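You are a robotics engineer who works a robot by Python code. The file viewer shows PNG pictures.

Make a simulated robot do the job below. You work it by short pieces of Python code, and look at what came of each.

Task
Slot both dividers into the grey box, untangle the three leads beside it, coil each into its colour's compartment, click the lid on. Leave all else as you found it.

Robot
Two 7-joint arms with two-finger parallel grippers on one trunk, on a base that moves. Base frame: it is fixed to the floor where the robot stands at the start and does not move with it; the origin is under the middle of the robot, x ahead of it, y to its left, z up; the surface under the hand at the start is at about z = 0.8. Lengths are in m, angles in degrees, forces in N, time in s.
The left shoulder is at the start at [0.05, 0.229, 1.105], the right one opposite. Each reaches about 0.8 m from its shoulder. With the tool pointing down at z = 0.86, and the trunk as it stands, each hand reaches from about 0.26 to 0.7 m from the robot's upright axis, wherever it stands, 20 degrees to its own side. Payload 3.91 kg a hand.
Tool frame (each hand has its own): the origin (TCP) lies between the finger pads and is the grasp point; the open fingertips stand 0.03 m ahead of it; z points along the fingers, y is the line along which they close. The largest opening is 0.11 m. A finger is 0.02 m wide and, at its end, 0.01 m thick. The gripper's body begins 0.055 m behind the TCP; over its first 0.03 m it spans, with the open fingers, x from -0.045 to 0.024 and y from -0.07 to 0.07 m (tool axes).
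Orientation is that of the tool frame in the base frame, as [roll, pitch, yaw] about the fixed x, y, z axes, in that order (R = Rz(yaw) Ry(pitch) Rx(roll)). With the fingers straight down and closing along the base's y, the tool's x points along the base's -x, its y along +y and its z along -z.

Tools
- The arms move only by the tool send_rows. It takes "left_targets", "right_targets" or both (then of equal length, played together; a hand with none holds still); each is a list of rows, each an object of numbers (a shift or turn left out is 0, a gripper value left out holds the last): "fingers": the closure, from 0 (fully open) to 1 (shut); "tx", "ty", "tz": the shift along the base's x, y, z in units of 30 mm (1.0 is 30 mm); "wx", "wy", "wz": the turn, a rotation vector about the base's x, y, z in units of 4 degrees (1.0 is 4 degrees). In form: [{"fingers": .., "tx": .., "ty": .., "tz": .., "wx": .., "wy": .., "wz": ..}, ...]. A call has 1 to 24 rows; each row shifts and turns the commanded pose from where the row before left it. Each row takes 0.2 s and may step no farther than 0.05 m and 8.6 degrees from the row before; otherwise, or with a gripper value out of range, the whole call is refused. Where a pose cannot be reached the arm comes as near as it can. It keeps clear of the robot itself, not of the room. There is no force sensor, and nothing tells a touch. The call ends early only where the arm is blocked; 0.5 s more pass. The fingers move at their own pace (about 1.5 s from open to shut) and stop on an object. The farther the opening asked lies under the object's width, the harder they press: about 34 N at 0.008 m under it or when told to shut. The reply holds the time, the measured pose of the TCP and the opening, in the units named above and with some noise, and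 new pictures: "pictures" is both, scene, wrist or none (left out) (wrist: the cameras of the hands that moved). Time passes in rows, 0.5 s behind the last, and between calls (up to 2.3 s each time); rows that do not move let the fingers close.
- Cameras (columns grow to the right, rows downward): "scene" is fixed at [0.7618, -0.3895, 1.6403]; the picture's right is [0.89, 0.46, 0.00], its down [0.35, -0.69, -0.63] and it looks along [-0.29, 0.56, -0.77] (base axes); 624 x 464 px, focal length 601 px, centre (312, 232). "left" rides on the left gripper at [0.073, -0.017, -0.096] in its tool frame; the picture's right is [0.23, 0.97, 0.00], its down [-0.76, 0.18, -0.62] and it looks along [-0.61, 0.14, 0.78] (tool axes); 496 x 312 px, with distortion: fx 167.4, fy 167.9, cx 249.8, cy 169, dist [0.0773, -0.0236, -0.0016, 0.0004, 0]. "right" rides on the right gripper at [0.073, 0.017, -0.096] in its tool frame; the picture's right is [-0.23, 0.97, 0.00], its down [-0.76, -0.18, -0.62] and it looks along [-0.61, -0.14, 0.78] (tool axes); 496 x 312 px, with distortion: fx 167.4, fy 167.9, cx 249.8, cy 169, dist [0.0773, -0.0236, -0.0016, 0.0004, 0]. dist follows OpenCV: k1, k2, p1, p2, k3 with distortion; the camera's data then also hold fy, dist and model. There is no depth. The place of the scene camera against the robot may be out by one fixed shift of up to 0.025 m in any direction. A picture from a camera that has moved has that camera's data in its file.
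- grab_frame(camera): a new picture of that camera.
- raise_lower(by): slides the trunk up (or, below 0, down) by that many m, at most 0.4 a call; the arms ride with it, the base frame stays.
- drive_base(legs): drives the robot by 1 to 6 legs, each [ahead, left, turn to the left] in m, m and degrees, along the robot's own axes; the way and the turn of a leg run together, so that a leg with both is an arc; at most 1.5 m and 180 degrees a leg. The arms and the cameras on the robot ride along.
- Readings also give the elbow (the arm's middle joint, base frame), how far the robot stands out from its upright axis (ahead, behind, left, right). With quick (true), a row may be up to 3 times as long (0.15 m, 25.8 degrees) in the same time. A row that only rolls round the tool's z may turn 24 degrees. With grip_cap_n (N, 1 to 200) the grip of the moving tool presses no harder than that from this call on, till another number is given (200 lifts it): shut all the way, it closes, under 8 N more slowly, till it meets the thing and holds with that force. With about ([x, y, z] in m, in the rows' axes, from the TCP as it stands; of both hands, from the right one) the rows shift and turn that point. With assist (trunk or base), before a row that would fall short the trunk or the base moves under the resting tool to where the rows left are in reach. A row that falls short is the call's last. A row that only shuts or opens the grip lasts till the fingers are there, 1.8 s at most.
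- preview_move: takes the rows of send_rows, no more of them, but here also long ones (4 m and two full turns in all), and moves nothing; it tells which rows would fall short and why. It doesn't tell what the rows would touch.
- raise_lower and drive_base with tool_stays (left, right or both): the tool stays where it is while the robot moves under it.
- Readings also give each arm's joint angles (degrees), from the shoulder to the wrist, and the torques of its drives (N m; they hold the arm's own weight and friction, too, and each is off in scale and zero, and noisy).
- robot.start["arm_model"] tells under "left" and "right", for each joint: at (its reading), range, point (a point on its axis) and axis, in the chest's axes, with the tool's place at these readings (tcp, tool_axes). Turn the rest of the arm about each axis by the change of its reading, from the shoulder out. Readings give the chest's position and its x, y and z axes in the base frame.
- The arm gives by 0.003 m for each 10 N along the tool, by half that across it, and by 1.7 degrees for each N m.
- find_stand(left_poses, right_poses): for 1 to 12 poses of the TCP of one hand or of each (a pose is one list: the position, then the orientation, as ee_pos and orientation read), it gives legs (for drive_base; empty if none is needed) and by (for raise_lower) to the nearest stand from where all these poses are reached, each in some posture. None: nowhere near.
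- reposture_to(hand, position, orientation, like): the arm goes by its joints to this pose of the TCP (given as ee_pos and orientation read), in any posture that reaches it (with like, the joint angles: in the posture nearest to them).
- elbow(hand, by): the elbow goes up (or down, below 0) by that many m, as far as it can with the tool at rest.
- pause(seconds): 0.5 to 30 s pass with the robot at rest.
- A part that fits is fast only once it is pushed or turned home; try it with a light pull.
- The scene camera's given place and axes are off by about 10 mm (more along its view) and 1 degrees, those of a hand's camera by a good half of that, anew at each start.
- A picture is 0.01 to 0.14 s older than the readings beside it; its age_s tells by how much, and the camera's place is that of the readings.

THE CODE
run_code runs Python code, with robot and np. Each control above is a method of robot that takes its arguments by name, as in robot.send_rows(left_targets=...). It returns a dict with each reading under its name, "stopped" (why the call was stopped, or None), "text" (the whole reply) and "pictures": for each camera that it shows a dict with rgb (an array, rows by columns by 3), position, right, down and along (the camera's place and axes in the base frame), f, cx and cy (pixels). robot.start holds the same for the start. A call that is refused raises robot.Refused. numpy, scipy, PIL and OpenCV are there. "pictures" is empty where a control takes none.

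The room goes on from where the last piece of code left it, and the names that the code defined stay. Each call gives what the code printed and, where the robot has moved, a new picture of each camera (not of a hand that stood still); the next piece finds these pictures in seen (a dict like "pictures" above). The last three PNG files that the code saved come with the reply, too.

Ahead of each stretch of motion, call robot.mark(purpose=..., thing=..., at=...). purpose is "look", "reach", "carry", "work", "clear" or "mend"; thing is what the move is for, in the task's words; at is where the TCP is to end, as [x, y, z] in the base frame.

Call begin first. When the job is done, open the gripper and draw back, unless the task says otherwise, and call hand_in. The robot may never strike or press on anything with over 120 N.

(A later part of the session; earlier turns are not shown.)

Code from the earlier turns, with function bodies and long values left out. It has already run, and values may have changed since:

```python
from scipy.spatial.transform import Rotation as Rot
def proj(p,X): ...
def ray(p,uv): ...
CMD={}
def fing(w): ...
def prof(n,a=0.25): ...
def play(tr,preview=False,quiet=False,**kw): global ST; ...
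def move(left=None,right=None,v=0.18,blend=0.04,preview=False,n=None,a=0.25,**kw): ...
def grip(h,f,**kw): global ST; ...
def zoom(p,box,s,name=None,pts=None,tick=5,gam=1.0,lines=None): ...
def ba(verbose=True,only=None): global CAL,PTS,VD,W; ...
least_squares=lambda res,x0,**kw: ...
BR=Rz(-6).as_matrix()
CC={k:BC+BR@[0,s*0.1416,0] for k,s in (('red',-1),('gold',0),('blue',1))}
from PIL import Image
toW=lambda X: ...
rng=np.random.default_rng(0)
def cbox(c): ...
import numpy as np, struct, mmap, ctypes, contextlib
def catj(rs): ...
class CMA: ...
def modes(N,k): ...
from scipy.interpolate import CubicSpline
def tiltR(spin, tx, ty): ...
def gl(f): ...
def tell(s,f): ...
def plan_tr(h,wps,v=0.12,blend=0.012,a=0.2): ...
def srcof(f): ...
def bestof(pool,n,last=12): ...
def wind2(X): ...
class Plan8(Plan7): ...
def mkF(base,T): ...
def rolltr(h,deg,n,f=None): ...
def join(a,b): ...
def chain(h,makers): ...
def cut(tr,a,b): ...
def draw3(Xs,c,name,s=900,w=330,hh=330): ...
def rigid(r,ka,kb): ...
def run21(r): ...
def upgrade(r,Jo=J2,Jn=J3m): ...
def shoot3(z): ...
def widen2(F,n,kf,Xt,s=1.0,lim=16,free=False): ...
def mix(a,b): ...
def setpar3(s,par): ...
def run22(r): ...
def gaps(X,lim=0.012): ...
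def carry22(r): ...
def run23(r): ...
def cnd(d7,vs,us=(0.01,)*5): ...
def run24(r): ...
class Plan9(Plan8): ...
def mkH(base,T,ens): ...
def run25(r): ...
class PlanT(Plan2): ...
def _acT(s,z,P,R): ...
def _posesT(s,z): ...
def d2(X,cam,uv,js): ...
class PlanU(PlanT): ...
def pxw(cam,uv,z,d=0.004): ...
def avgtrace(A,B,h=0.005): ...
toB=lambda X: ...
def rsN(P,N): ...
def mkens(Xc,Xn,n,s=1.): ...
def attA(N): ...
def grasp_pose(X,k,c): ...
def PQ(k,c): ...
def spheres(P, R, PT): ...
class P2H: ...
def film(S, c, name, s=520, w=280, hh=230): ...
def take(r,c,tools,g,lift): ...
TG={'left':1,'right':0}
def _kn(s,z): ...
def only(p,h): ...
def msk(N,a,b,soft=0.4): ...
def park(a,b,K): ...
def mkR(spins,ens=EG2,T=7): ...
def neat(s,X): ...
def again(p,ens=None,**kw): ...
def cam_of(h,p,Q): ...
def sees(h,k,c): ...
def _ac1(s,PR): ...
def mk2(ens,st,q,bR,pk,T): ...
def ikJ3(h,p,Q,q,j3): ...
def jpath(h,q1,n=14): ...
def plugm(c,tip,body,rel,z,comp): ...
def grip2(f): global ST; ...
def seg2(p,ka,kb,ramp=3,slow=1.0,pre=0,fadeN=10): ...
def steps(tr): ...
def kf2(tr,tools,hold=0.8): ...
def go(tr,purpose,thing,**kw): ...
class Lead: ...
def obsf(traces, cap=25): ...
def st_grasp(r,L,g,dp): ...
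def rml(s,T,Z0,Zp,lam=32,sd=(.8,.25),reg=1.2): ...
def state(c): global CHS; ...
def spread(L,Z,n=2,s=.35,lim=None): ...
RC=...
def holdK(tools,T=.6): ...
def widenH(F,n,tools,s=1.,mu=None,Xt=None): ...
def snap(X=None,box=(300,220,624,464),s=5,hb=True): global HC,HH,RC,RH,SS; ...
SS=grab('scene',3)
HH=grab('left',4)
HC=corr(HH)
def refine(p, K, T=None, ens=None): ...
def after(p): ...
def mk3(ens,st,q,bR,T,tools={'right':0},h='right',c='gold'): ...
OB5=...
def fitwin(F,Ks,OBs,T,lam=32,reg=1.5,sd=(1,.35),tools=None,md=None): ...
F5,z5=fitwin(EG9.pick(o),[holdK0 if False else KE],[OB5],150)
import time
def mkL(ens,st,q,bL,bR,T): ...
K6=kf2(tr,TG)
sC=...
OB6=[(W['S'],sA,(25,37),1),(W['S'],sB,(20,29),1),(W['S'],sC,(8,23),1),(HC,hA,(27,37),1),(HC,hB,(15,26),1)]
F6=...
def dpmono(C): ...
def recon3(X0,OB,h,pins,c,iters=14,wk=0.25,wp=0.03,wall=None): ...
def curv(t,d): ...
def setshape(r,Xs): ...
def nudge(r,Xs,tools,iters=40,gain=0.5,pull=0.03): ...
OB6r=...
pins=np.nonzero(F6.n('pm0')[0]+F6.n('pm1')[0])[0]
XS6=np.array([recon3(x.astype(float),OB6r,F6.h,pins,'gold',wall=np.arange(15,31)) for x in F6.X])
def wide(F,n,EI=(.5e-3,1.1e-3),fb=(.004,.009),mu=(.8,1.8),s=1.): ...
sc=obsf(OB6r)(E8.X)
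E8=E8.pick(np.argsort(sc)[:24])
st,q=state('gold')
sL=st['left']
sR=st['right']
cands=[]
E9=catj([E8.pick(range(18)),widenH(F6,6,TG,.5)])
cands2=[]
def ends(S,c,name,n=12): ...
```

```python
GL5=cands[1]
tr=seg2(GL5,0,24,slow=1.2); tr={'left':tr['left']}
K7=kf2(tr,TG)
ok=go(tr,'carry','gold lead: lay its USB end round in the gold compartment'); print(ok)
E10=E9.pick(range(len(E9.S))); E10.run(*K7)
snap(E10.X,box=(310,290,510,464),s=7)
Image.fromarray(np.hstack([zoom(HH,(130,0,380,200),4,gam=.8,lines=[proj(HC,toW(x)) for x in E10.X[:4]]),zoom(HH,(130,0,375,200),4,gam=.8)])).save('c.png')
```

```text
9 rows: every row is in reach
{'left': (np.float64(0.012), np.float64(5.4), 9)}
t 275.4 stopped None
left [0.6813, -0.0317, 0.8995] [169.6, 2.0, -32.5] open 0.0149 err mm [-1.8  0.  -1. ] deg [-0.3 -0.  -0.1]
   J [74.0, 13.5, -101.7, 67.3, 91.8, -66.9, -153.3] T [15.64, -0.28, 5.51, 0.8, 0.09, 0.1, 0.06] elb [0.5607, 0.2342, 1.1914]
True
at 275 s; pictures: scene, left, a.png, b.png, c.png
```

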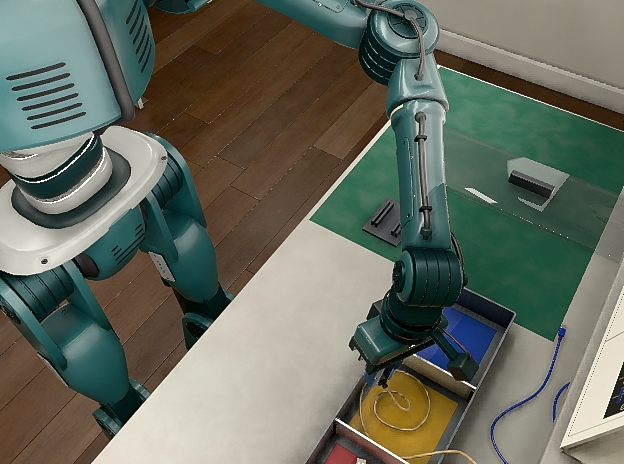

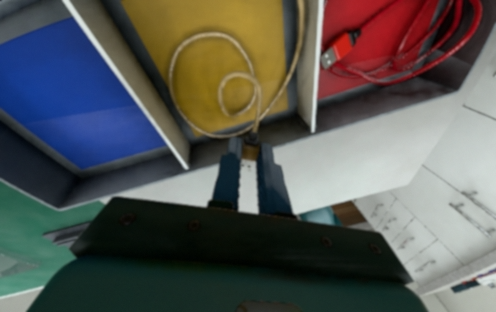

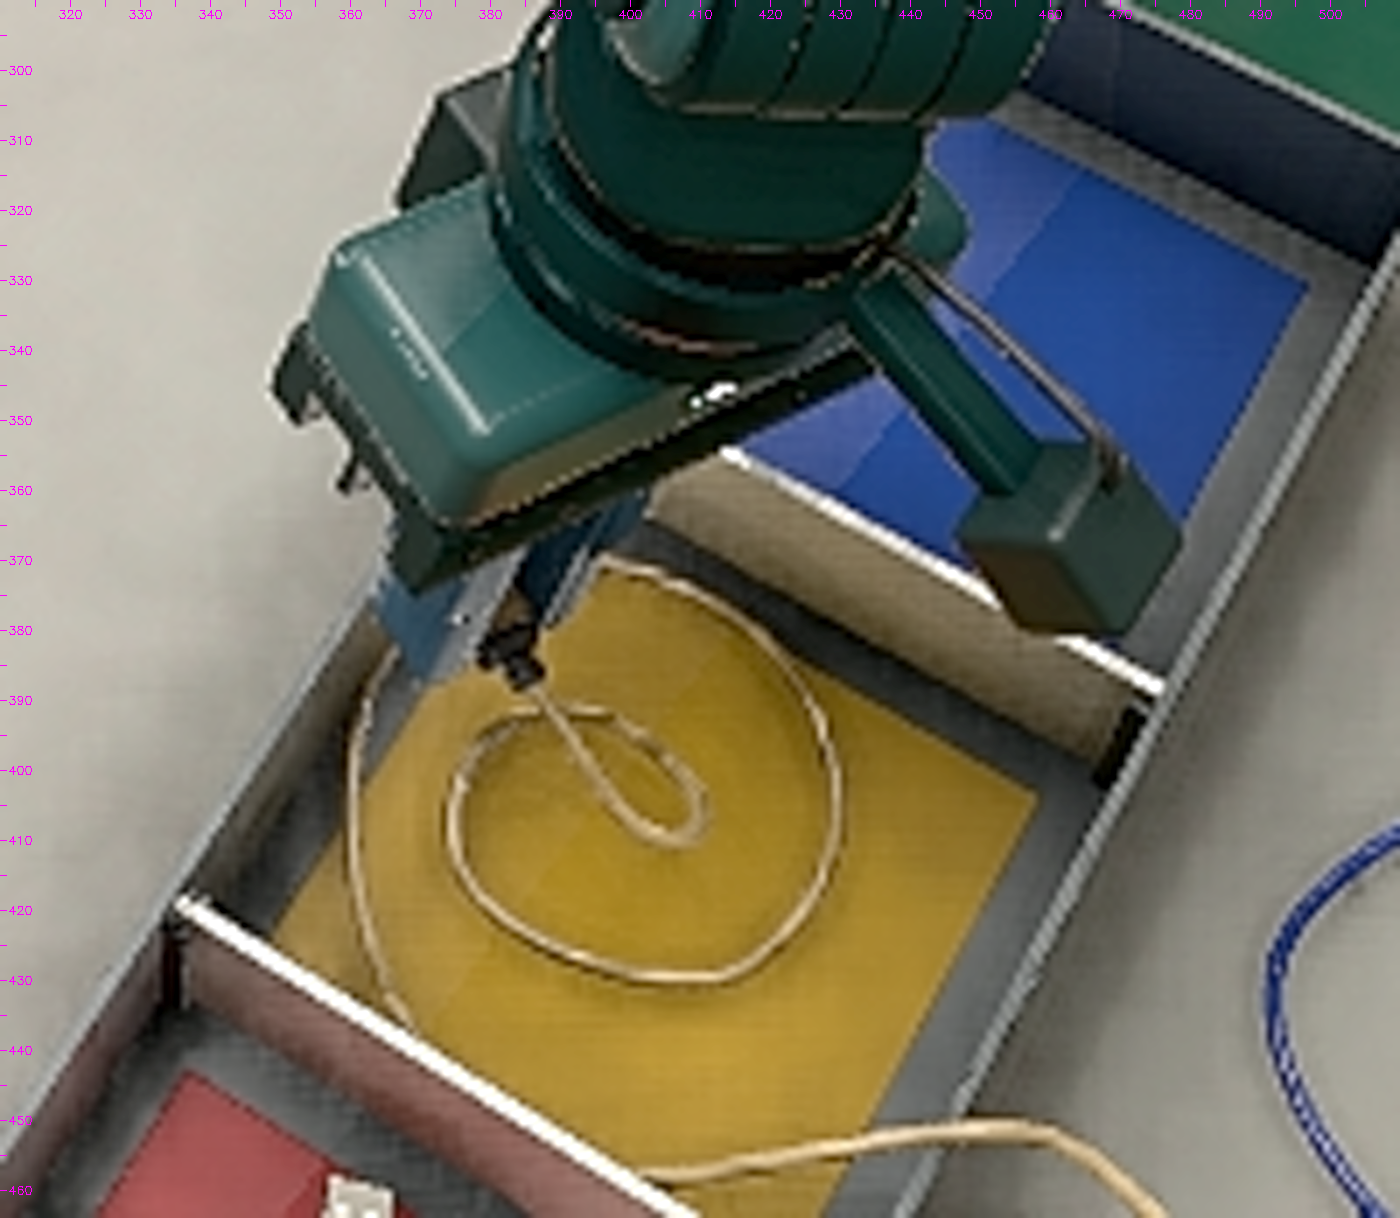

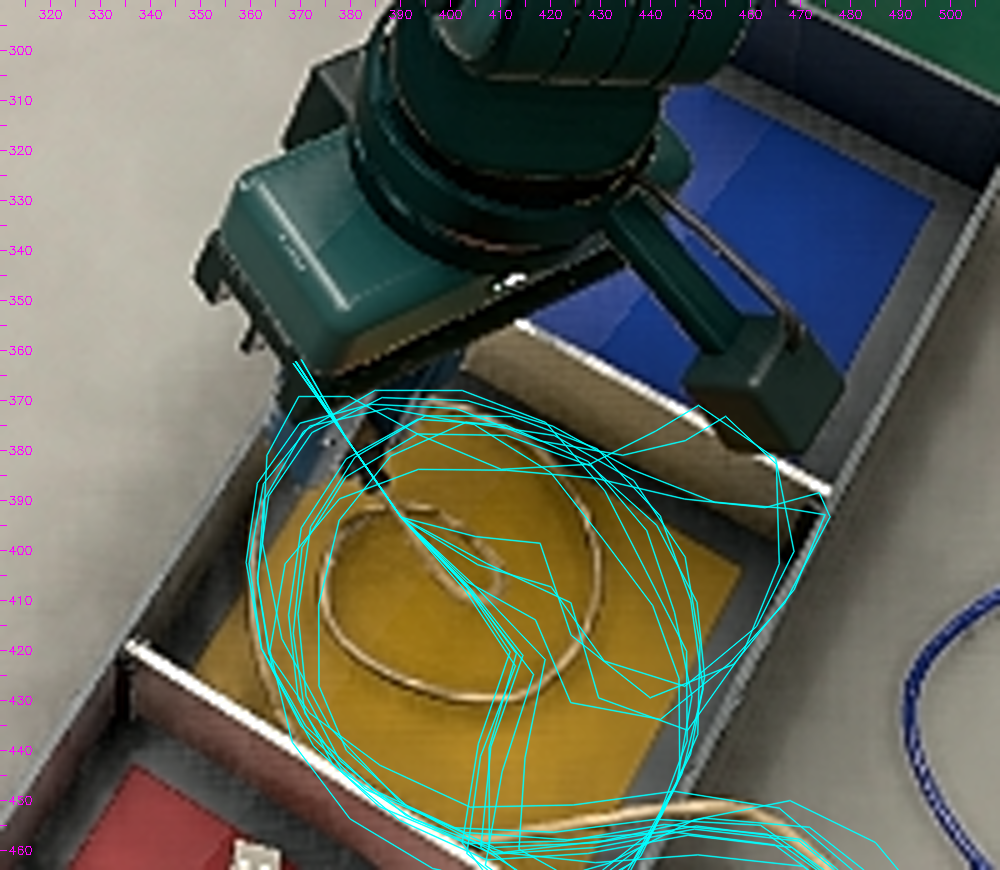

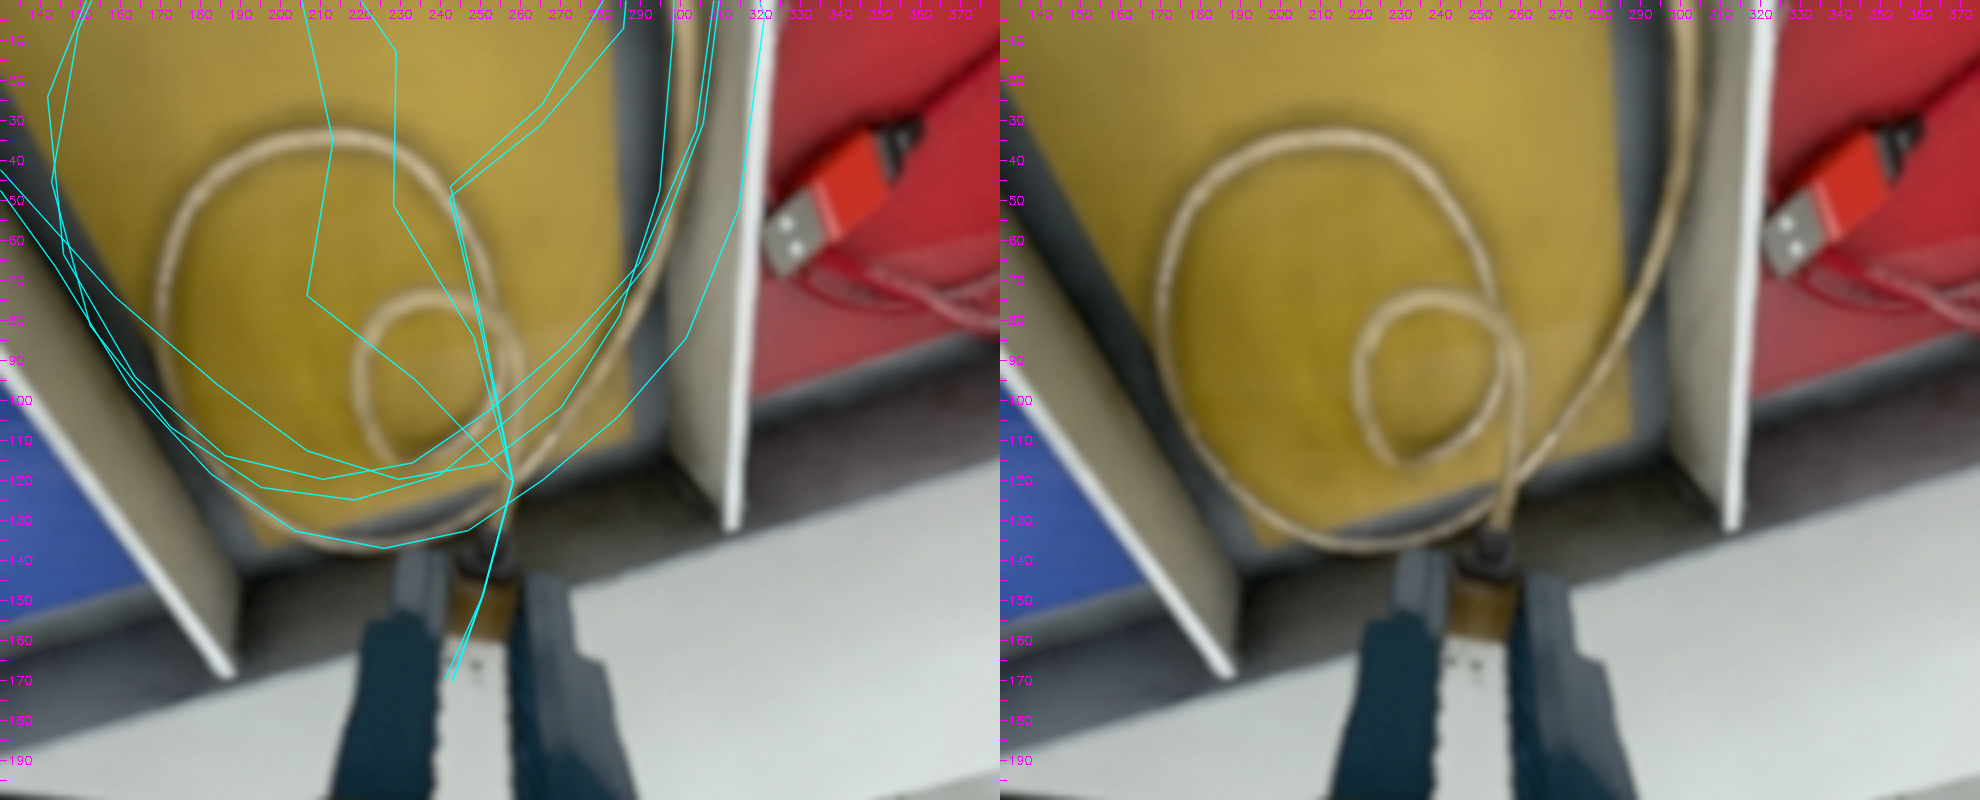

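```python
zS=lambda P,b=(310,290),s=7:[(b[0]+x/s,b[1]+y/s) for x,y in P]
zH=lambda P,x0=1000,s=4,b=(130,0):[(b[0]+(x-x0)/s,b[1]+y/s) for x,y in P]
s7=zS([(535,690),(575,750),(620,815),(665,842),(698,828),(700,795),(665,750),(610,715),(550,711),(495,728),(462,775),(453,830),(475,892),(540,945),(640,975),(730,975),(790,930),(830,860),(835,780),(805,690),(745,620),(660,575)])+sC[1:]
h7=zH([(1500,525),(1513,440),(1518,370),(1495,325),(1440,297),(1385,315),(1360,370),(1375,430),(1405,465),(1460,440),(1500,385),(1495,300),(1465,220),(1410,157),(1330,135),(1240,158),(1180,220),(1162,310),(1185,410),(1250,495),(1330,542),(1420,540),(1520,478),(1600,370),(1660,240),(1685,110),(1687,10)])
# order-keeping triangulation
def tri_curves(c1,u1,c2,u2,n=160):
    def dense(u): u=np.array(u,float); s=np.r_[0,np.cumsum(np.linalg.norm(np.diff(u,axis=0),axis=1))]; return CubicSpline(s,u)(np.linspace(0,s[-1],n))
    o1,o2=toB(c1['position']),toB(c2['position']); A=ray(c1,dense(u1))@BR; B=ray(c2,dense(u2))@BR; w=o1-o2
    ab=A@B.T; d=(A@w)[:,None]; e=(B@w)[None]; t1=(ab*e-d)/(1-ab**2); t2=(e-ab*d)/(1-ab**2); P1=o1+t1[...,None]*A[:,None]; P2=o2+t2[...,None]*B[None]; C=np.linalg.norm(P1-P2,axis=-1)+np.maximum(0,.8-P2[...,2])
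    Dm=np.full((n+1,n+1),1e9); Dm[0,0]=0
    for i in range(n):
        for j in range(n): Dm[i+1,j+1]=C[i,j]+min(Dm[i,j],Dm[i,j+1]+.0005,Dm[i+1,j]+.0005)
    i=int(Dm[1:,n].argmin())+1; j=n; path=[]
    while i>0 and j>0:
        path.append((i-1,j-1)); k=np.argmin([Dm[i-1,j-1],Dm[i-1,j]+.0005,Dm[i,j-1]+.0005]); i,j=[(i-1,j-1),(i-1,j),(i,j-1)][k]
    p=np.array(path[::-1]); return P2[p[:,0],p[:,1]],C[p[:,0],p[:,1]]
P7,e7=tri_curves(W['S'],s7,HC,h7)
from scipy.ndimage import gaussian_filter1d as gf
P7s=gf(P7,2.5,axis=0,mode='nearest'); sl=np.r_[0,np.cumsum(np.linalg.norm(np.diff(P7s,axis=0),axis=1))]; u=np.arange(0,sl[-1],.0127)
print(np.c_[u,np.c_[[np.interp(u,sl,P7s[:,k]) for k in range(3)]].T-cbox('gold')*[1,1,0],np.interp(u,sl,e7)].round(3)); print(E10.X[0,34:]-cbox('gold')*[1,1,0])
```

```text
[[ 0.    -0.028 -0.009  0.871  0.001]
 [ 0.013 -0.017 -0.014  0.868  0.001]
 [ 0.025 -0.006 -0.018  0.863  0.001]
 [ 0.038  0.001 -0.013  0.854  0.001]
 [ 0.051  0.003 -0.003  0.848  0.001]
 [ 0.064 -0.003  0.006  0.841  0.   ]
 [ 0.076 -0.013  0.01   0.835  0.001]
 [ 0.089 -0.024  0.011  0.829  0.   ]
 [ 0.102 -0.034  0.008  0.822  0.001]
 [ 0.114 -0.04  -0.001  0.815  0.001]
 [ 0.127 -0.038 -0.012  0.809  0.   ]
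 [ 0.14  -0.03  -0.021  0.806  0.001]
 [ 0.152 -0.018 -0.024  0.804  0.001]
 [ 0.165 -0.005 -0.023  0.805  0.   ]
 [ 0.178  0.007 -0.02   0.805  0.   ]
 [ 0.19   0.017 -0.012  0.803  0.001]
 [ 0.203  0.023 -0.003  0.807  0.002]
 [ 0.216  0.026  0.006  0.816  0.002]
 [ 0.229  0.027  0.018  0.819  0.   ]
 [ 0.241  0.024  0.028  0.813  0.001]
 [ 0.254  0.018  0.039  0.81   0.   ]
 [ 0.267  0.009  0.047  0.811  0.   ]
 [ 0.279 -0.003  0.052  0.814  0.001]
 [ 0.292 -0.015  0.054  0.815  0.   ]
 [ 0.305 -0.028  0.052  0.816  0.   ]
 [ 0.318 -0.039  0.047  0.818  0.001]
 [ 0.33  -0.047  0.038  0.823  0.001]
 [ 0.343 -0.055  0.03   0.821  0.   ]
 [ 0.356 -0.062  0.02   0.815  0.001]
 [ 0.368 -0.064  0.008  0.813  0.   ]
 [ 0.381 -0.063 -0.004  0.811  0.001]
 [ 0.394 -0.06  -0.016  0.809  0.002]
 [ 0.406 -0.054 -0.028  0.808  0.001]
 [ 0.419 -0.047 -0.038  0.807  0.001]
 [ 0.432 -0.037 -0.046  0.808  0.002]
 [ 0.444 -0.027 -0.054  0.81   0.   ]
 [ 0.457 -0.016 -0.059  0.813  0.   ]
 [ 0.47  -0.005 -0.063  0.817  0.001]
 [ 0.483  0.007 -0.065  0.821  0.   ]
 [ 0.495  0.019 -0.064  0.825  0.001]]
[[-0.001 -0.013  0.858]
 [-0.022 -0.013  0.872]
 [-0.045 -0.001  0.873]
 [-0.066  0.013  0.872]]
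at 275 s; pictures: none, as the robot has not moved
```

```python
OB7=[(W['S'],s7[:9],(28,36),1),(W['S'],s7[9:19],(23,32),1),(W['S'],s7[19:],(8,27),1),(HC,h7[:10],(28,36),1),(HC,h7[10:19],(21,32),1),(HC,h7[19:],(13,24),1)]
def nudge(r,Xs,K,iters=40,gain=0.5,pull=0.03,quiet=False):
    r=r.pick(range(len(r.S))); N=r.N; Oi0=r.n('Oi').copy()
    if isinstance(K,dict): K=holdK(K,.2)
    dO=setshape(r,Xs); r.n('O0')[:,:N-1]+=dO
    for it in range(iters):
        r.run(*K); dO=setshape(r,Xs); r.n('O0')[:,:N-1]+=dO*1.0; dO[...,2]=0; r.n('Oi')[:,:N-1]+=gain*np.clip(dO,-.06,.06); r.n('Oi')[:]+=pull*(Oi0-r.n('Oi'))
    for it in range(5): r.run(*K)
    e=np.linalg.norm(r.X-Xs,axis=-1)*1e3; r.drift=e.mean(1); r.dOi=np.sqrt(((r.n('Oi')-Oi0)**2).sum(-1).mean(1))
    if not quiet: print('drift mm',e.mean(1).round(1)[:16],'dOi',r.dOi.round(2)[:8])
    return r
XS5=np.array([recon3(x.astype(float),OB5,F5.h,pins,'gold',wall=np.arange(15,28)) for x in F5.X[:4]])
K60=[a[:1].repeat(5,0) for a in K6]
def trial(lp,tw):
    n=len(lp); r=F5.pick(np.arange(n)%4); par=r.par.copy(); par[:,[0,1,3,4,8]]=np.exp(lp); r.setpar(par); r.n('off')[:,-2:]=0.2
    r.n('Oi')[:,:36,2]+=tw[:,None]; r.n('O0')[:,:36,2]+=tw[:,None]
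    r=nudge(r,XS5[np.arange(n)%4],K60,iters=12,gain=.5,quiet=True); d=r.dOi; e5=obsf(OB5)(r.X); r.run(*K6); e6=obsf(OB6)(r.X); r.run(*K7); e7=obsf(OB7)(r.X); return r,np.nan_to_num(np.c_[e5,e6,e7,d],nan=99)
t0=time.time(); n=1600
lo=np.log([.03e-3,.001,.1e-3,.001,.6]); hi=np.log([1.2e-3,.02,2e-3,.05,2.5]); lp=rng.uniform(lo,hi,(n,5)); tw=rng.uniform(-.2,.2,n)
rT,eT=trial(lp,tw); print(time.time()-t0); f=eT[:,:3].sum(1); o=np.argsort(f)[:25]
print(np.c_[np.exp(lp[o])*[1e3,1e3,1e3,1e3,1],tw[o],eT[o]].round(2))
```

```text
25.55202865600586
[[ 0.14  4.16  0.17  7.09  1.89  0.13  2.    5.95  6.4   0.07]
 [ 0.06 11.16  0.75 15.36  1.97  0.02  2.29  5.07  7.12  0.03]
 [ 0.11  9.08  0.97 28.54  1.6   0.04  2.06  5.74  6.83  0.04]
 [ 0.04  3.84  0.71  1.62  0.9  -0.05  2.07  7.71  5.26  0.07]
 [ 0.03 12.51  1.25 18.78  1.78  0.18  3.49  5.06  6.78  0.07]
 [ 0.09  4.61  0.27  9.9   1.43  0.07  2.04  5.81  7.49  0.07]
 [ 0.05  2.67  0.14  1.98  1.   -0.08  3.    6.63  5.86  0.17]
 [ 0.08  1.33  1.41 20.34  1.01  0.07  3.27  6.28  5.96  0.21]
 [ 0.05 10.43  0.43 12.46  1.88 -0.13  2.58  6.65  6.67  0.03]
 [ 0.14  2.67  0.19 18.12  1.47 -0.12  2.14  6.5   7.58  0.09]
 [ 0.04  1.72  1.04  6.59  0.94 -0.01  3.3   6.37  6.57  0.21]
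 [ 0.12  4.83  0.87  4.3   1.39 -0.06  1.98  6.47  7.81  0.05]
 [ 0.36  1.64  0.17  2.02  1.53 -0.05  2.26  5.54  8.48  0.12]
 [ 0.11  3.3   0.29 14.86  1.39 -0.11  3.11  5.95  7.3   0.08]
 [ 0.16 10.6   0.15  5.76  2.32  0.15  2.08  4.94  9.35  0.1 ]
 [ 0.09  6.63  1.11  4.1   1.42  0.05  3.35  5.63  7.41  0.09]
 [ 0.04  4.54  0.35 17.1   1.55  0.01  2.29  5.89  8.23  0.1 ]
 [ 0.27  3.22  1.06 23.27  1.28 -0.06  2.36  6.6   7.47  0.07]
 [ 0.05  2.87  0.56  2.28  0.84 -0.13  2.98  6.28  7.22  0.09]
 [ 0.07  3.51  0.13  3.12  0.94 -0.07  2.19  5.72  8.6   0.08]
 [ 0.13  1.38  0.49  1.62  1.84  0.12  3.53  4.07  9.    0.22]
 [ 0.04  4.51  0.59 12.12  0.72  0.15  2.02  6.72  7.96  0.07]
 [ 0.05  3.88  0.46 21.48  1.5   0.05  2.01  8.06  6.69  0.06]
 [ 0.09  2.34  0.32  2.87  0.73 -0.04  2.47  6.02  8.31  0.13]
 [ 0.04  3.95  0.12 11.82  1.62 -0.14  2.96  7.21  6.63  0.08]]
at 275 s; pictures: none, as the robot has not moved
```

```python
def trial(z):
    n=len(z); r=F5.pick(np.arange(n)%4); par=r.par.copy(); par[:,[0,1,3,4,8,2,10,11]]=np.array([.1e-3,.006,.5e-3,.008,1.4,.007,9,1.])*np.exp(z[:,:8]*[.8,.5,.8,.9,.3,.5,.4,.8]); par[:,2]=np.minimum(par[:,2],.0105); r.setpar(par); r.n('off')[:,-2:]=0.2
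    tw=z[:,8:11]@modes(37,3)*.08; r.n('Oi')[:,:36,2]+=tw; r.n('O0')[:,:36,2]+=tw
    r=nudge(r,XS5[np.arange(n)%4],K60,iters=8,gain=.5,quiet=True); d=r.dOi; md=modes(37,10)[5:]*.25; r.n('Oi')[:,:36,0]+=z[:,11:16]@md; r.n('Oi')[:,:36,1]+=z[:,16:21]@md*.6
    r.run(*K60); e5=obsf(OB5)(r.X); r.run(*K6); e6=obsf(OB6)(r.X); r.run(*K7); e7=obsf(OB7)(r.X); return r,np.nan_to_num(np.c_[e5,e6,e7,d],nan=99)
t0=time.time(); Es=[CMA(np.zeros(21),1,64) for _ in range(2)]; keep=[]
while time.time()-t0<100:
    for e in Es: e.sig*=np.interp(time.time()-t0,[0,100],(1.1,.45))/e.sd.mean()
    z=np.vstack([e.ask() for e in Es]); r,e=trial(z); f=e[:,:3].sum(1)+1.0*(z**2).mean(1)
    for m in range(2): tell(Es[m],f[m*64:m*64+64])
    for j in np.argsort(f)[:4]: keep.append((f[j],e[j],z[j],r.pick([j])))
keep.sort(key=lambda a:a[0]); F7=catj([k[3] for k in keep[:16]])
for k in keep[:16]: print(k[1].round(1),(k[3].par[0,[0,1,3,4,8,2,10,11]]*[1e3,1e3,1e3,1e3,1,1e3,1,1]).round(2),k[2][8:11].round(1))
Image.fromarray(np.hstack([zoom(SS,(320,300,500,464),5,lines=[proj(W['S'],toW(x)) for x in F7.X[:6]]),zoom(HH,(130,0,380,205),4,gam=.8,lines=[proj(HC,toW(x)) for x in F7.X[:6]])])).save('c.png')
```

```text
[2.  4.9 5.3 0. ] [ 0.15  4.22  0.2  15.32  1.2  10.31 13.44  1.6 ] [ 1.  -0.3  0.1]
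[2.  4.1 5.8 0. ] [ 0.2   3.88  0.62 12.46  1.32  7.48  6.84  1.05] [ 1.  -0.1  0.3]
[2.4 4.7 5.2 0.1] [ 0.14  4.93  0.51 10.11  1.21  8.39  5.16  1.58] [ 1.7 -0.5  1.1]
[2.1 5.1 5.4 0. ] [ 0.12  4.83  0.35 11.33  1.24  4.61 10.97  2.44] [ 0.6 -0.3  0.3]
[2.  4.5 6.2 0.1] [ 0.16  3.98  0.64 14.02  1.1   6.85  8.93  1.07] [0.1 0.6 0.5]
[2.  5.2 5.6 0.1] [ 0.14  3.26  0.27  9.34  1.24  6.07 10.95  0.58] [ 1.7 -0.6 -0.1]
[2.  4.6 6.1 0.1] [ 0.15  3.89  0.32  9.7   1.26  7.64 11.07  1.97] [0.8 1.  0.4]
[1.9 5.5 5.4 0.1] [ 0.12  4.48  0.36 17.73  1.36  8.4  10.66  0.74] [ 1.7  0.3 -0.4]
[2.2 5.5 5.1 0.1] [0.08 3.46 0.45 8.84 1.28 7.99 9.15 3.38] [1.8 0.4 1.2]
[2.2 4.2 6.  0.1] [ 0.23  4.39  0.55 15.22  1.35  7.74  9.37  0.91] [1.8 0.9 0.2]
[2.2 4.4 5.9 0.1] [ 0.16  4.23  0.48 12.98  1.29  8.76 10.28  1.49] [1.6 0.8 0.2]
[2.  4.1 6.3 0.1] [ 0.21  3.1   0.18 10.71  1.3   6.48  7.25  0.71] [0.8 0.9 0.2]
[1.9 4.2 5.6 0. ] [ 0.2   4.62  0.85 10.11  1.36 10.5   7.66  3.69] [ 1.1 -0.2 -0. ]
[2.  4.9 6.1 0. ] [ 0.13  4.54  0.23 21.44  1.17  7.91 14.36  1.15] [ 1.  -0.2  0.4]
[2.1 5.3 5.7 0.1] [ 0.12  3.81  0.28 11.32  1.14  8.11 13.35  0.67] [0.9 1.1 0.3]
[2.  4.8 6.1 0.1] [ 0.18  3.3   0.26 17.01  1.23  7.01  8.14  1.62] [ 1.1  0.8 -0.2]
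at 275 s; pictures: c.png
```

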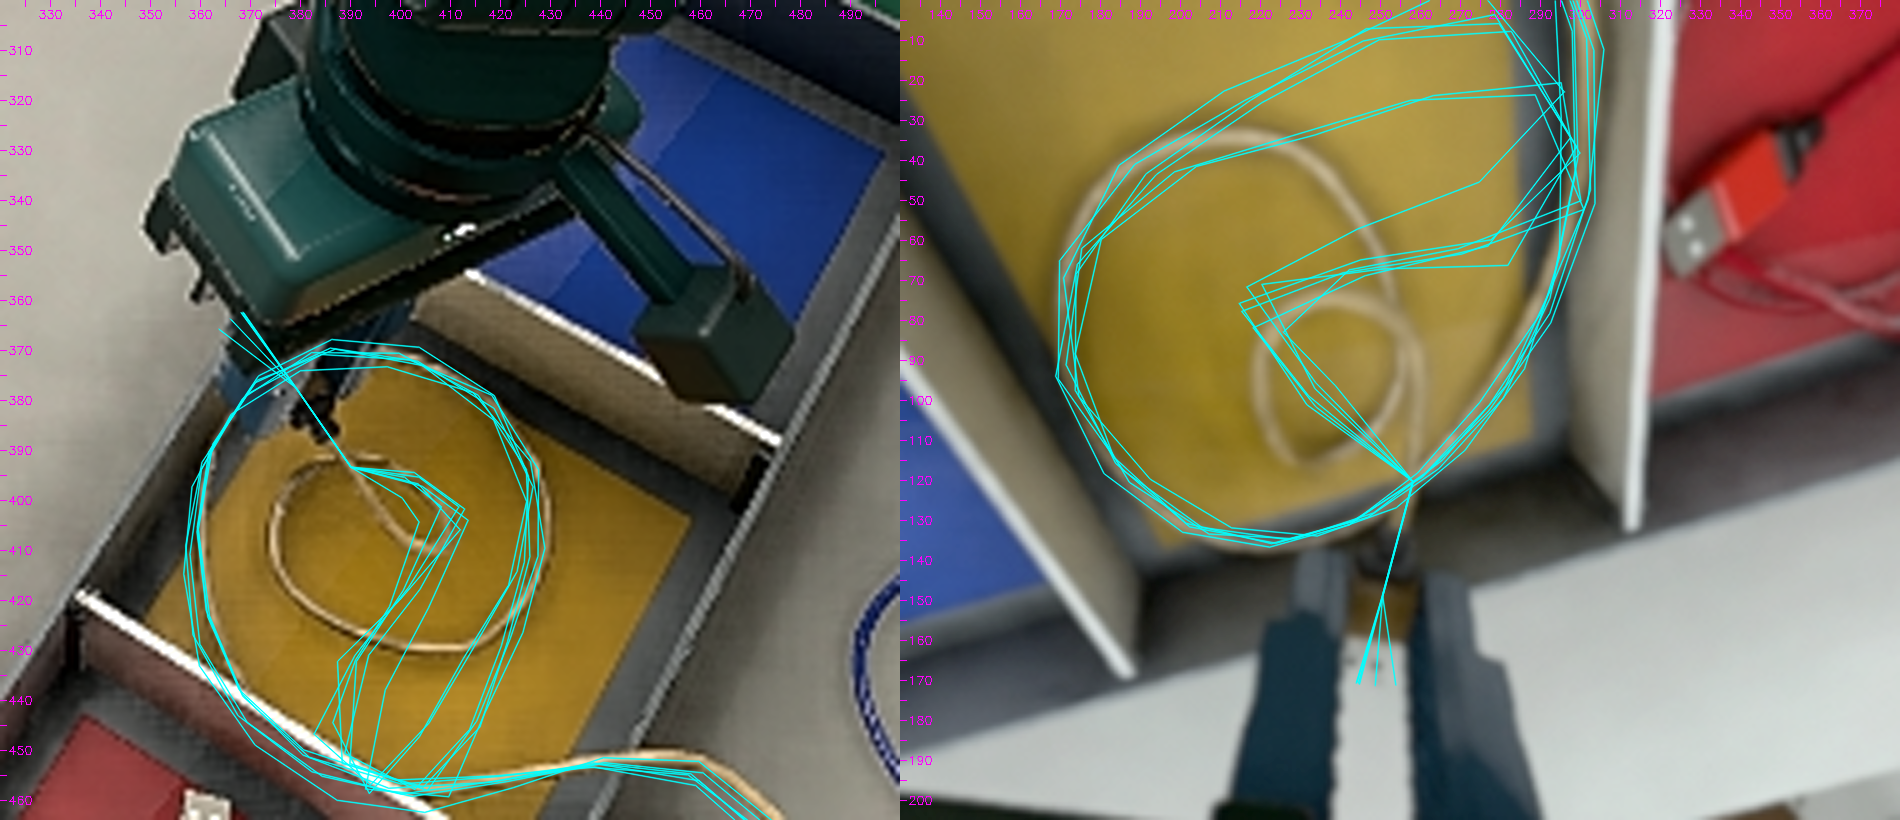

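```python
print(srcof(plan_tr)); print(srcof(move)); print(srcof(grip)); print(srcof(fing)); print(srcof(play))
st,q=state('gold'); print(st['left'].round(3))
def path2(h,c,knots,n,fw=None,pre=0):
    # smooth path through knots (compartment coordinates) from the commanded pose; fw: openings at the knots
    st,q=state(c); k=np.vstack([st[h],knots]); u=np.linspace(0,1,len(k)); s=prof(n,min(.3,3/n)); Y=CubicSpline(u,k,bc_type='natural')(s)
    P=CC[c]*[1,1,0]+Y[:,:3]@BR.T; Q=Rot.from_matrix(tiltR(Y[:,3],Y[:,4],Y[:,5])); f=np.full(n+1,CMD[h][2]) if fw is None else np.interp(s,u,np.r_[CMD[h][2],[CMD[h][2] if w is None else fing(w) for w in fw]])
    return {h:(P,Q,f)}
tr=path2('left','gold',[[-0.028,-0.004,0.85,-203,-5,-6]],7); print(play(tr,True)['text'],steps(tr))
```

```text
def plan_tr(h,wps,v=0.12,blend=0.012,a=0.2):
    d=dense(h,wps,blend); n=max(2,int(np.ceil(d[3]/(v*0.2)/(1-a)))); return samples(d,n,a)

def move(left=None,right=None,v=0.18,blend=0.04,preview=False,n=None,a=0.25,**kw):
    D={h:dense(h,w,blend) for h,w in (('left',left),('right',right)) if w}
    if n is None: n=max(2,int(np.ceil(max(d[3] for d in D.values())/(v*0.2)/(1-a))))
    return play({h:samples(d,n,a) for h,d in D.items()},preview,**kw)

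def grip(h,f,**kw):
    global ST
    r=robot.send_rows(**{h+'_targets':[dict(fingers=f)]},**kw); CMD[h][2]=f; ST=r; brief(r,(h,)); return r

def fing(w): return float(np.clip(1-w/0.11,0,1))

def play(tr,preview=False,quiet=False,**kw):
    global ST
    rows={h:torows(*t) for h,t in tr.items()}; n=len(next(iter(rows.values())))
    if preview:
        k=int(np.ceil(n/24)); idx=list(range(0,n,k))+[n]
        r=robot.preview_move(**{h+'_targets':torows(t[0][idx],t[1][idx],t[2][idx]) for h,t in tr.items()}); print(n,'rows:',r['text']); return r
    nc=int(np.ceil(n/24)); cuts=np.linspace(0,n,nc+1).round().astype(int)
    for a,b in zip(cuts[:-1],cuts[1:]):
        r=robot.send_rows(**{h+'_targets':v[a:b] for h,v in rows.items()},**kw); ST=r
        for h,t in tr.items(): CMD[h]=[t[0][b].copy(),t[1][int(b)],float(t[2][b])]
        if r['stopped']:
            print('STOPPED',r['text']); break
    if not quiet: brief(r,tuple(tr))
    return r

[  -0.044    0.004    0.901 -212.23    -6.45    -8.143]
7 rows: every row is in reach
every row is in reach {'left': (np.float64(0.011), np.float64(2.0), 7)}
at 275 s; pictures: scene
```

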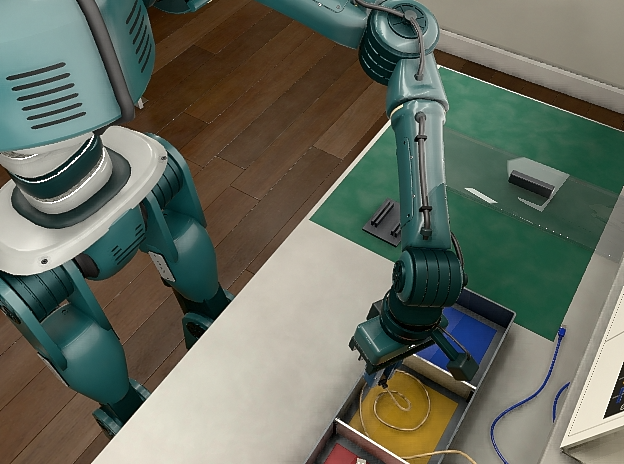

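```python
K8=kf2(tr,TG); ok=go(tr,'carry','gold lead: set its USB plug down in the gold compartment')
snap(None,box=(310,290,510,464),s=6,hb=False); Image.fromarray(zoom(HH,(100,0,400,200),5,gam=.8)).save('c.png')
```

```text
7 rows: every row is in reach
{'left': (np.float64(0.011), np.float64(2.0), 7)}
t 277.1 stopped None
left [0.698, -0.0422, 0.8504] [172.7, 2.9, -23.0] open 0.0149 err mm [-0.4 -1.1  0.4] deg [-0.1 -0.1  0.2]
   J [69.6, 6.1, -104.0, 53.6, 90.7, -63.9, -148.8] T [15.43, -1.22, 4.78, 0.3, 0.09, -0.08, 0.07] elb [0.5525, 0.1937, 1.1662]
at 277 s; pictures: scene, left, a.png, c.png
```

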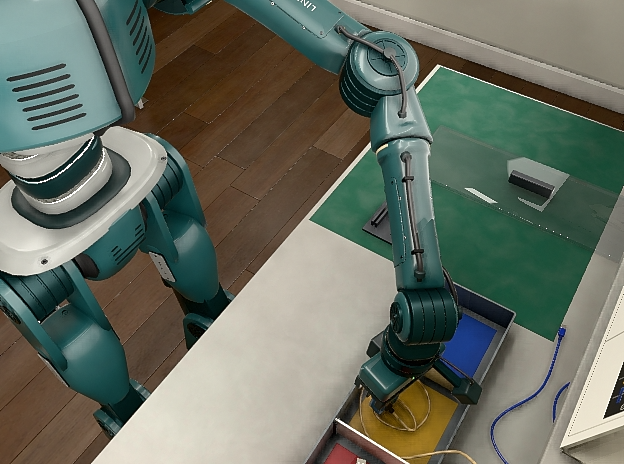

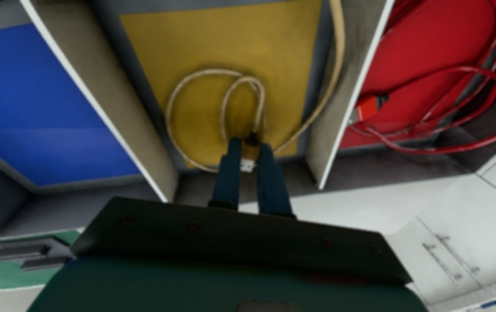

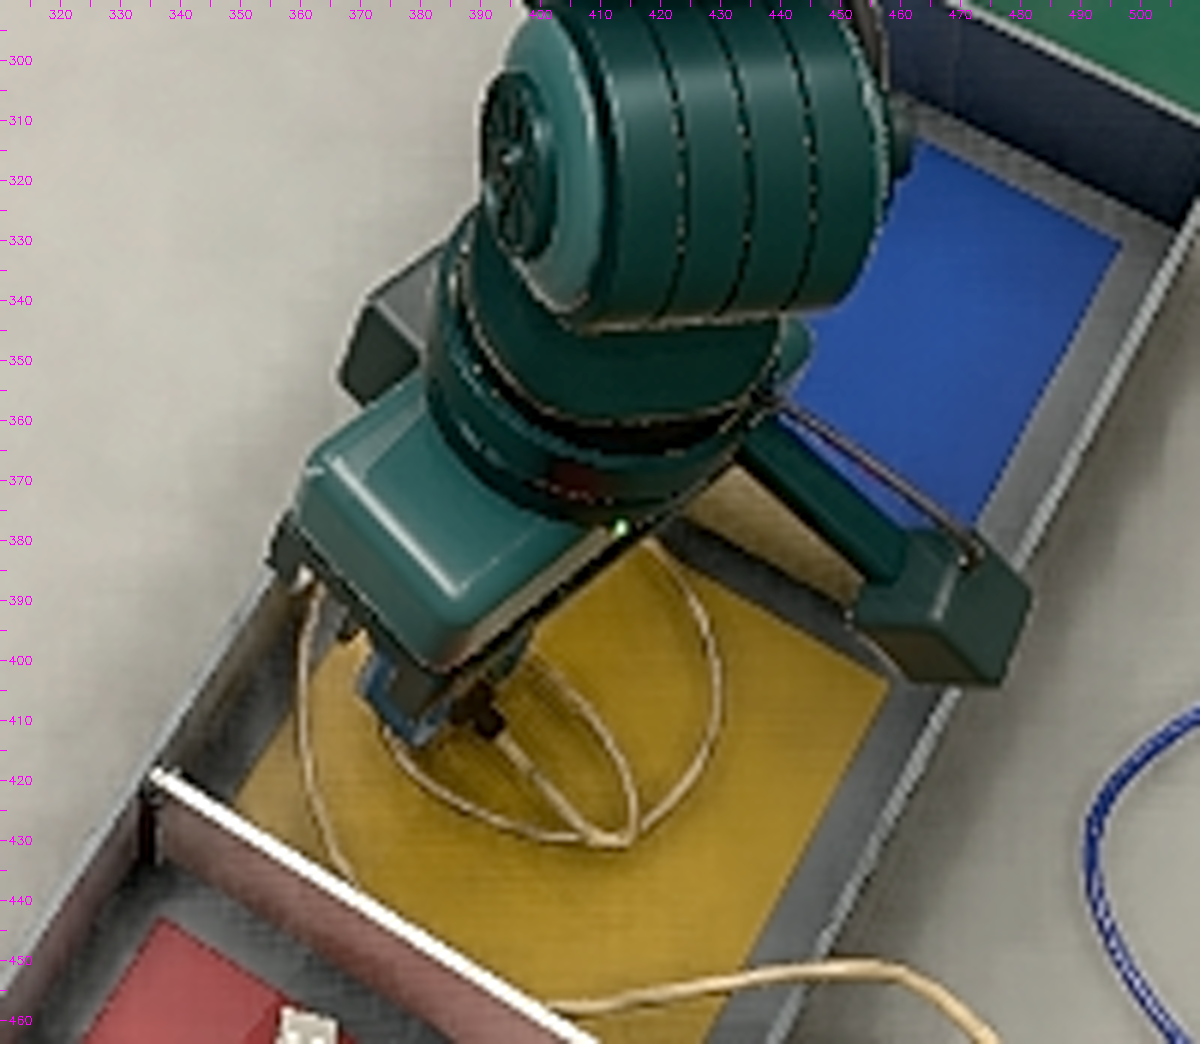

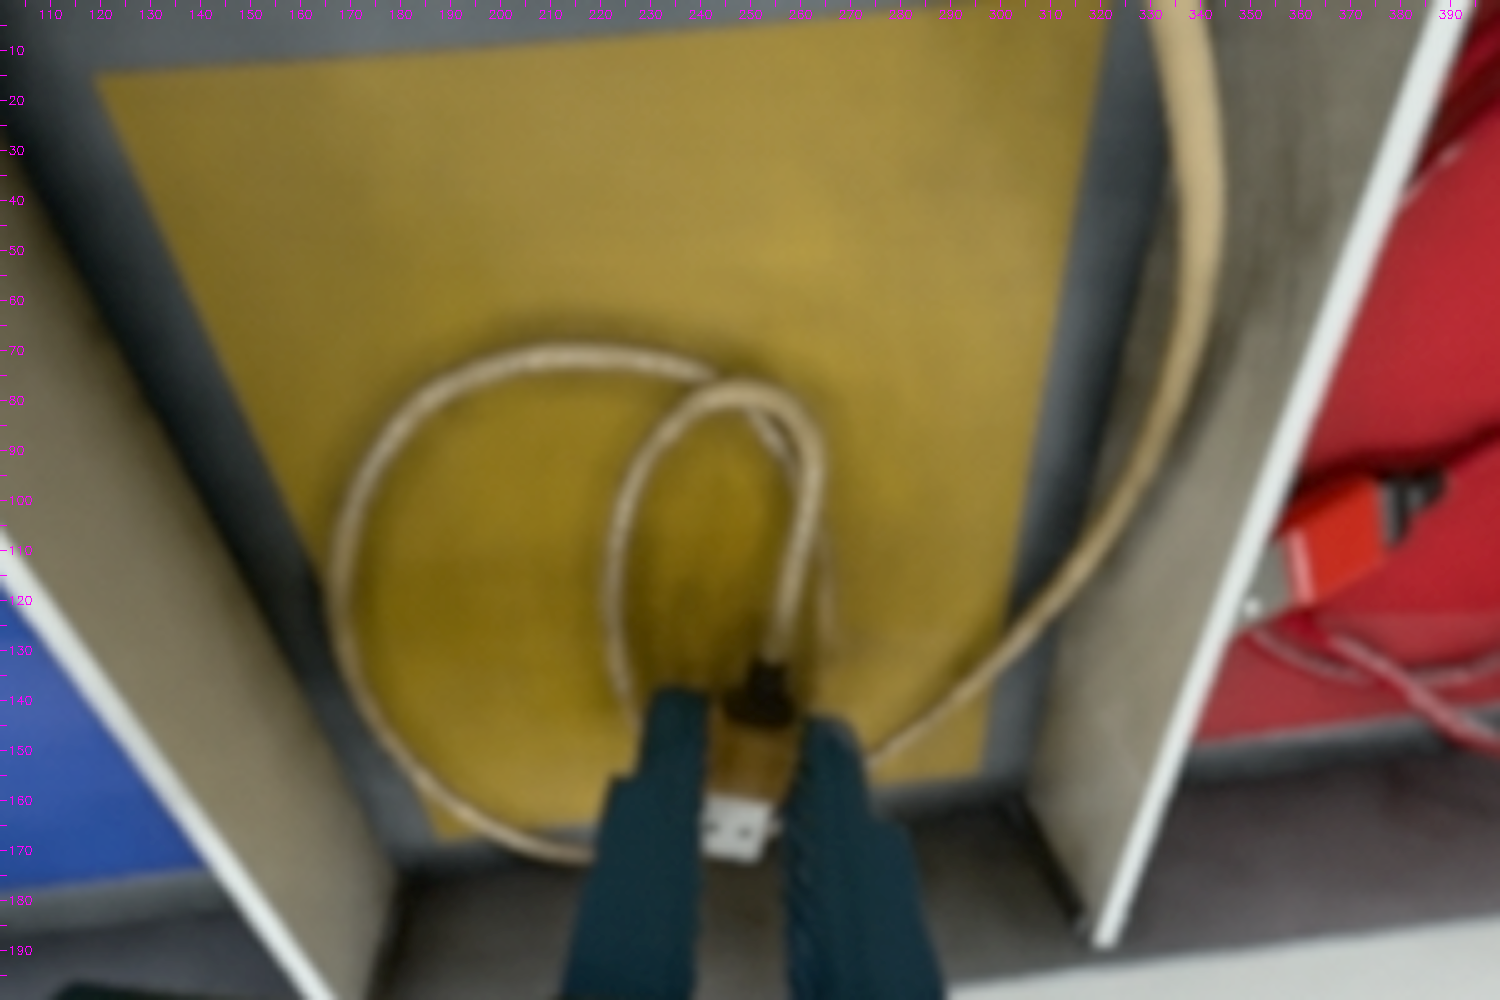

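```python
st,q=state('gold'); sR=st['right']
kn=[[-0.004,-0.024,0.852,-155,-2,-8],[0.024,-0.024,0.847,-104,2,-8]]
p=only(mkL(F7.pick([0]),st,q,kn,[sR,sR],2.6),'left'); p.show()
tr=path2('left','gold',kn,15); play(tr,True); print(steps(tr))
```

```text
f 4.04 arm 0.57 out [0] wind [0.9] turn [0.6]
left E 0.0001 cl 0.007 qend [ 66.  -3. -97.  35.  86. -61. -59.]
[[  -0.028   -0.004    0.85  -203.      -5.      -6.   ]
 [  -0.004   -0.024    0.852 -155.      -2.      -8.   ]
 [   0.024   -0.024    0.847 -104.       2.      -8.   ]]
right E 0.0000 cl 0.050 qend [ 44.  32. -49.  78.   8. -37. 120.]
[[  0.151  -0.253   1.013 -74.     65.      5.   ]
 [  0.151  -0.253   1.013 -74.     65.      5.   ]
 [  0.151  -0.253   1.013 -74.     65.      5.   ]]
gap 0.062
15 rows: every row is in reach
{'left': (np.float64(0.006), np.float64(8.6), 15)}
at 277 s; pictures: scene
```

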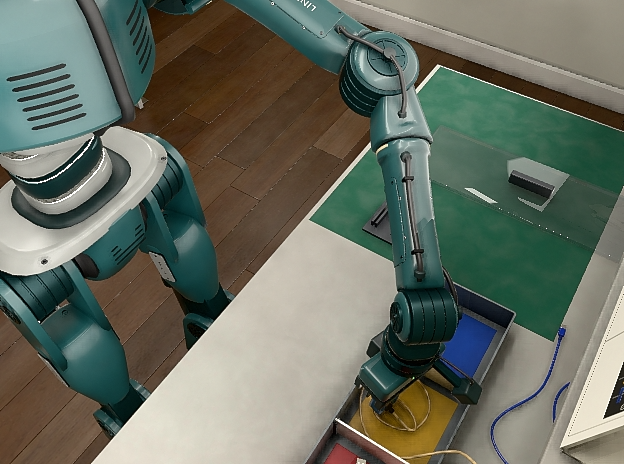

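```python
tr=path2('left','gold',kn,16); K9=kf2(tr,TG); ok=go(tr,'carry','gold lead: round out its inner turn')
snap(None,box=(310,290,510,464),s=6,hb=False); Image.fromarray(zoom(HH,(100,0,400,200),5,gam=.8)).save('c.png')
```

```text
16 rows: every row is in reach
{'left': (np.float64(0.005), np.float64(7.9), 16)}
t 280.9 stopped None
left [0.7484, -0.0655, 0.8459] [176.8, 7.6, 75.8] open 0.0148 err mm [ 0.3  0.9 -1.1] deg [ 0.  -0.1  0. ]
   J [67.6, -2.9, -101.3, 34.8, 90.1, -59.3, -59.5] T [15.47, -1.99, 3.71, 0.01, 0.12, -0.02, -0.03] elb [0.5395, 0.148, 1.1559]
at 281 s; pictures: scene, left, a.png, c.png
```

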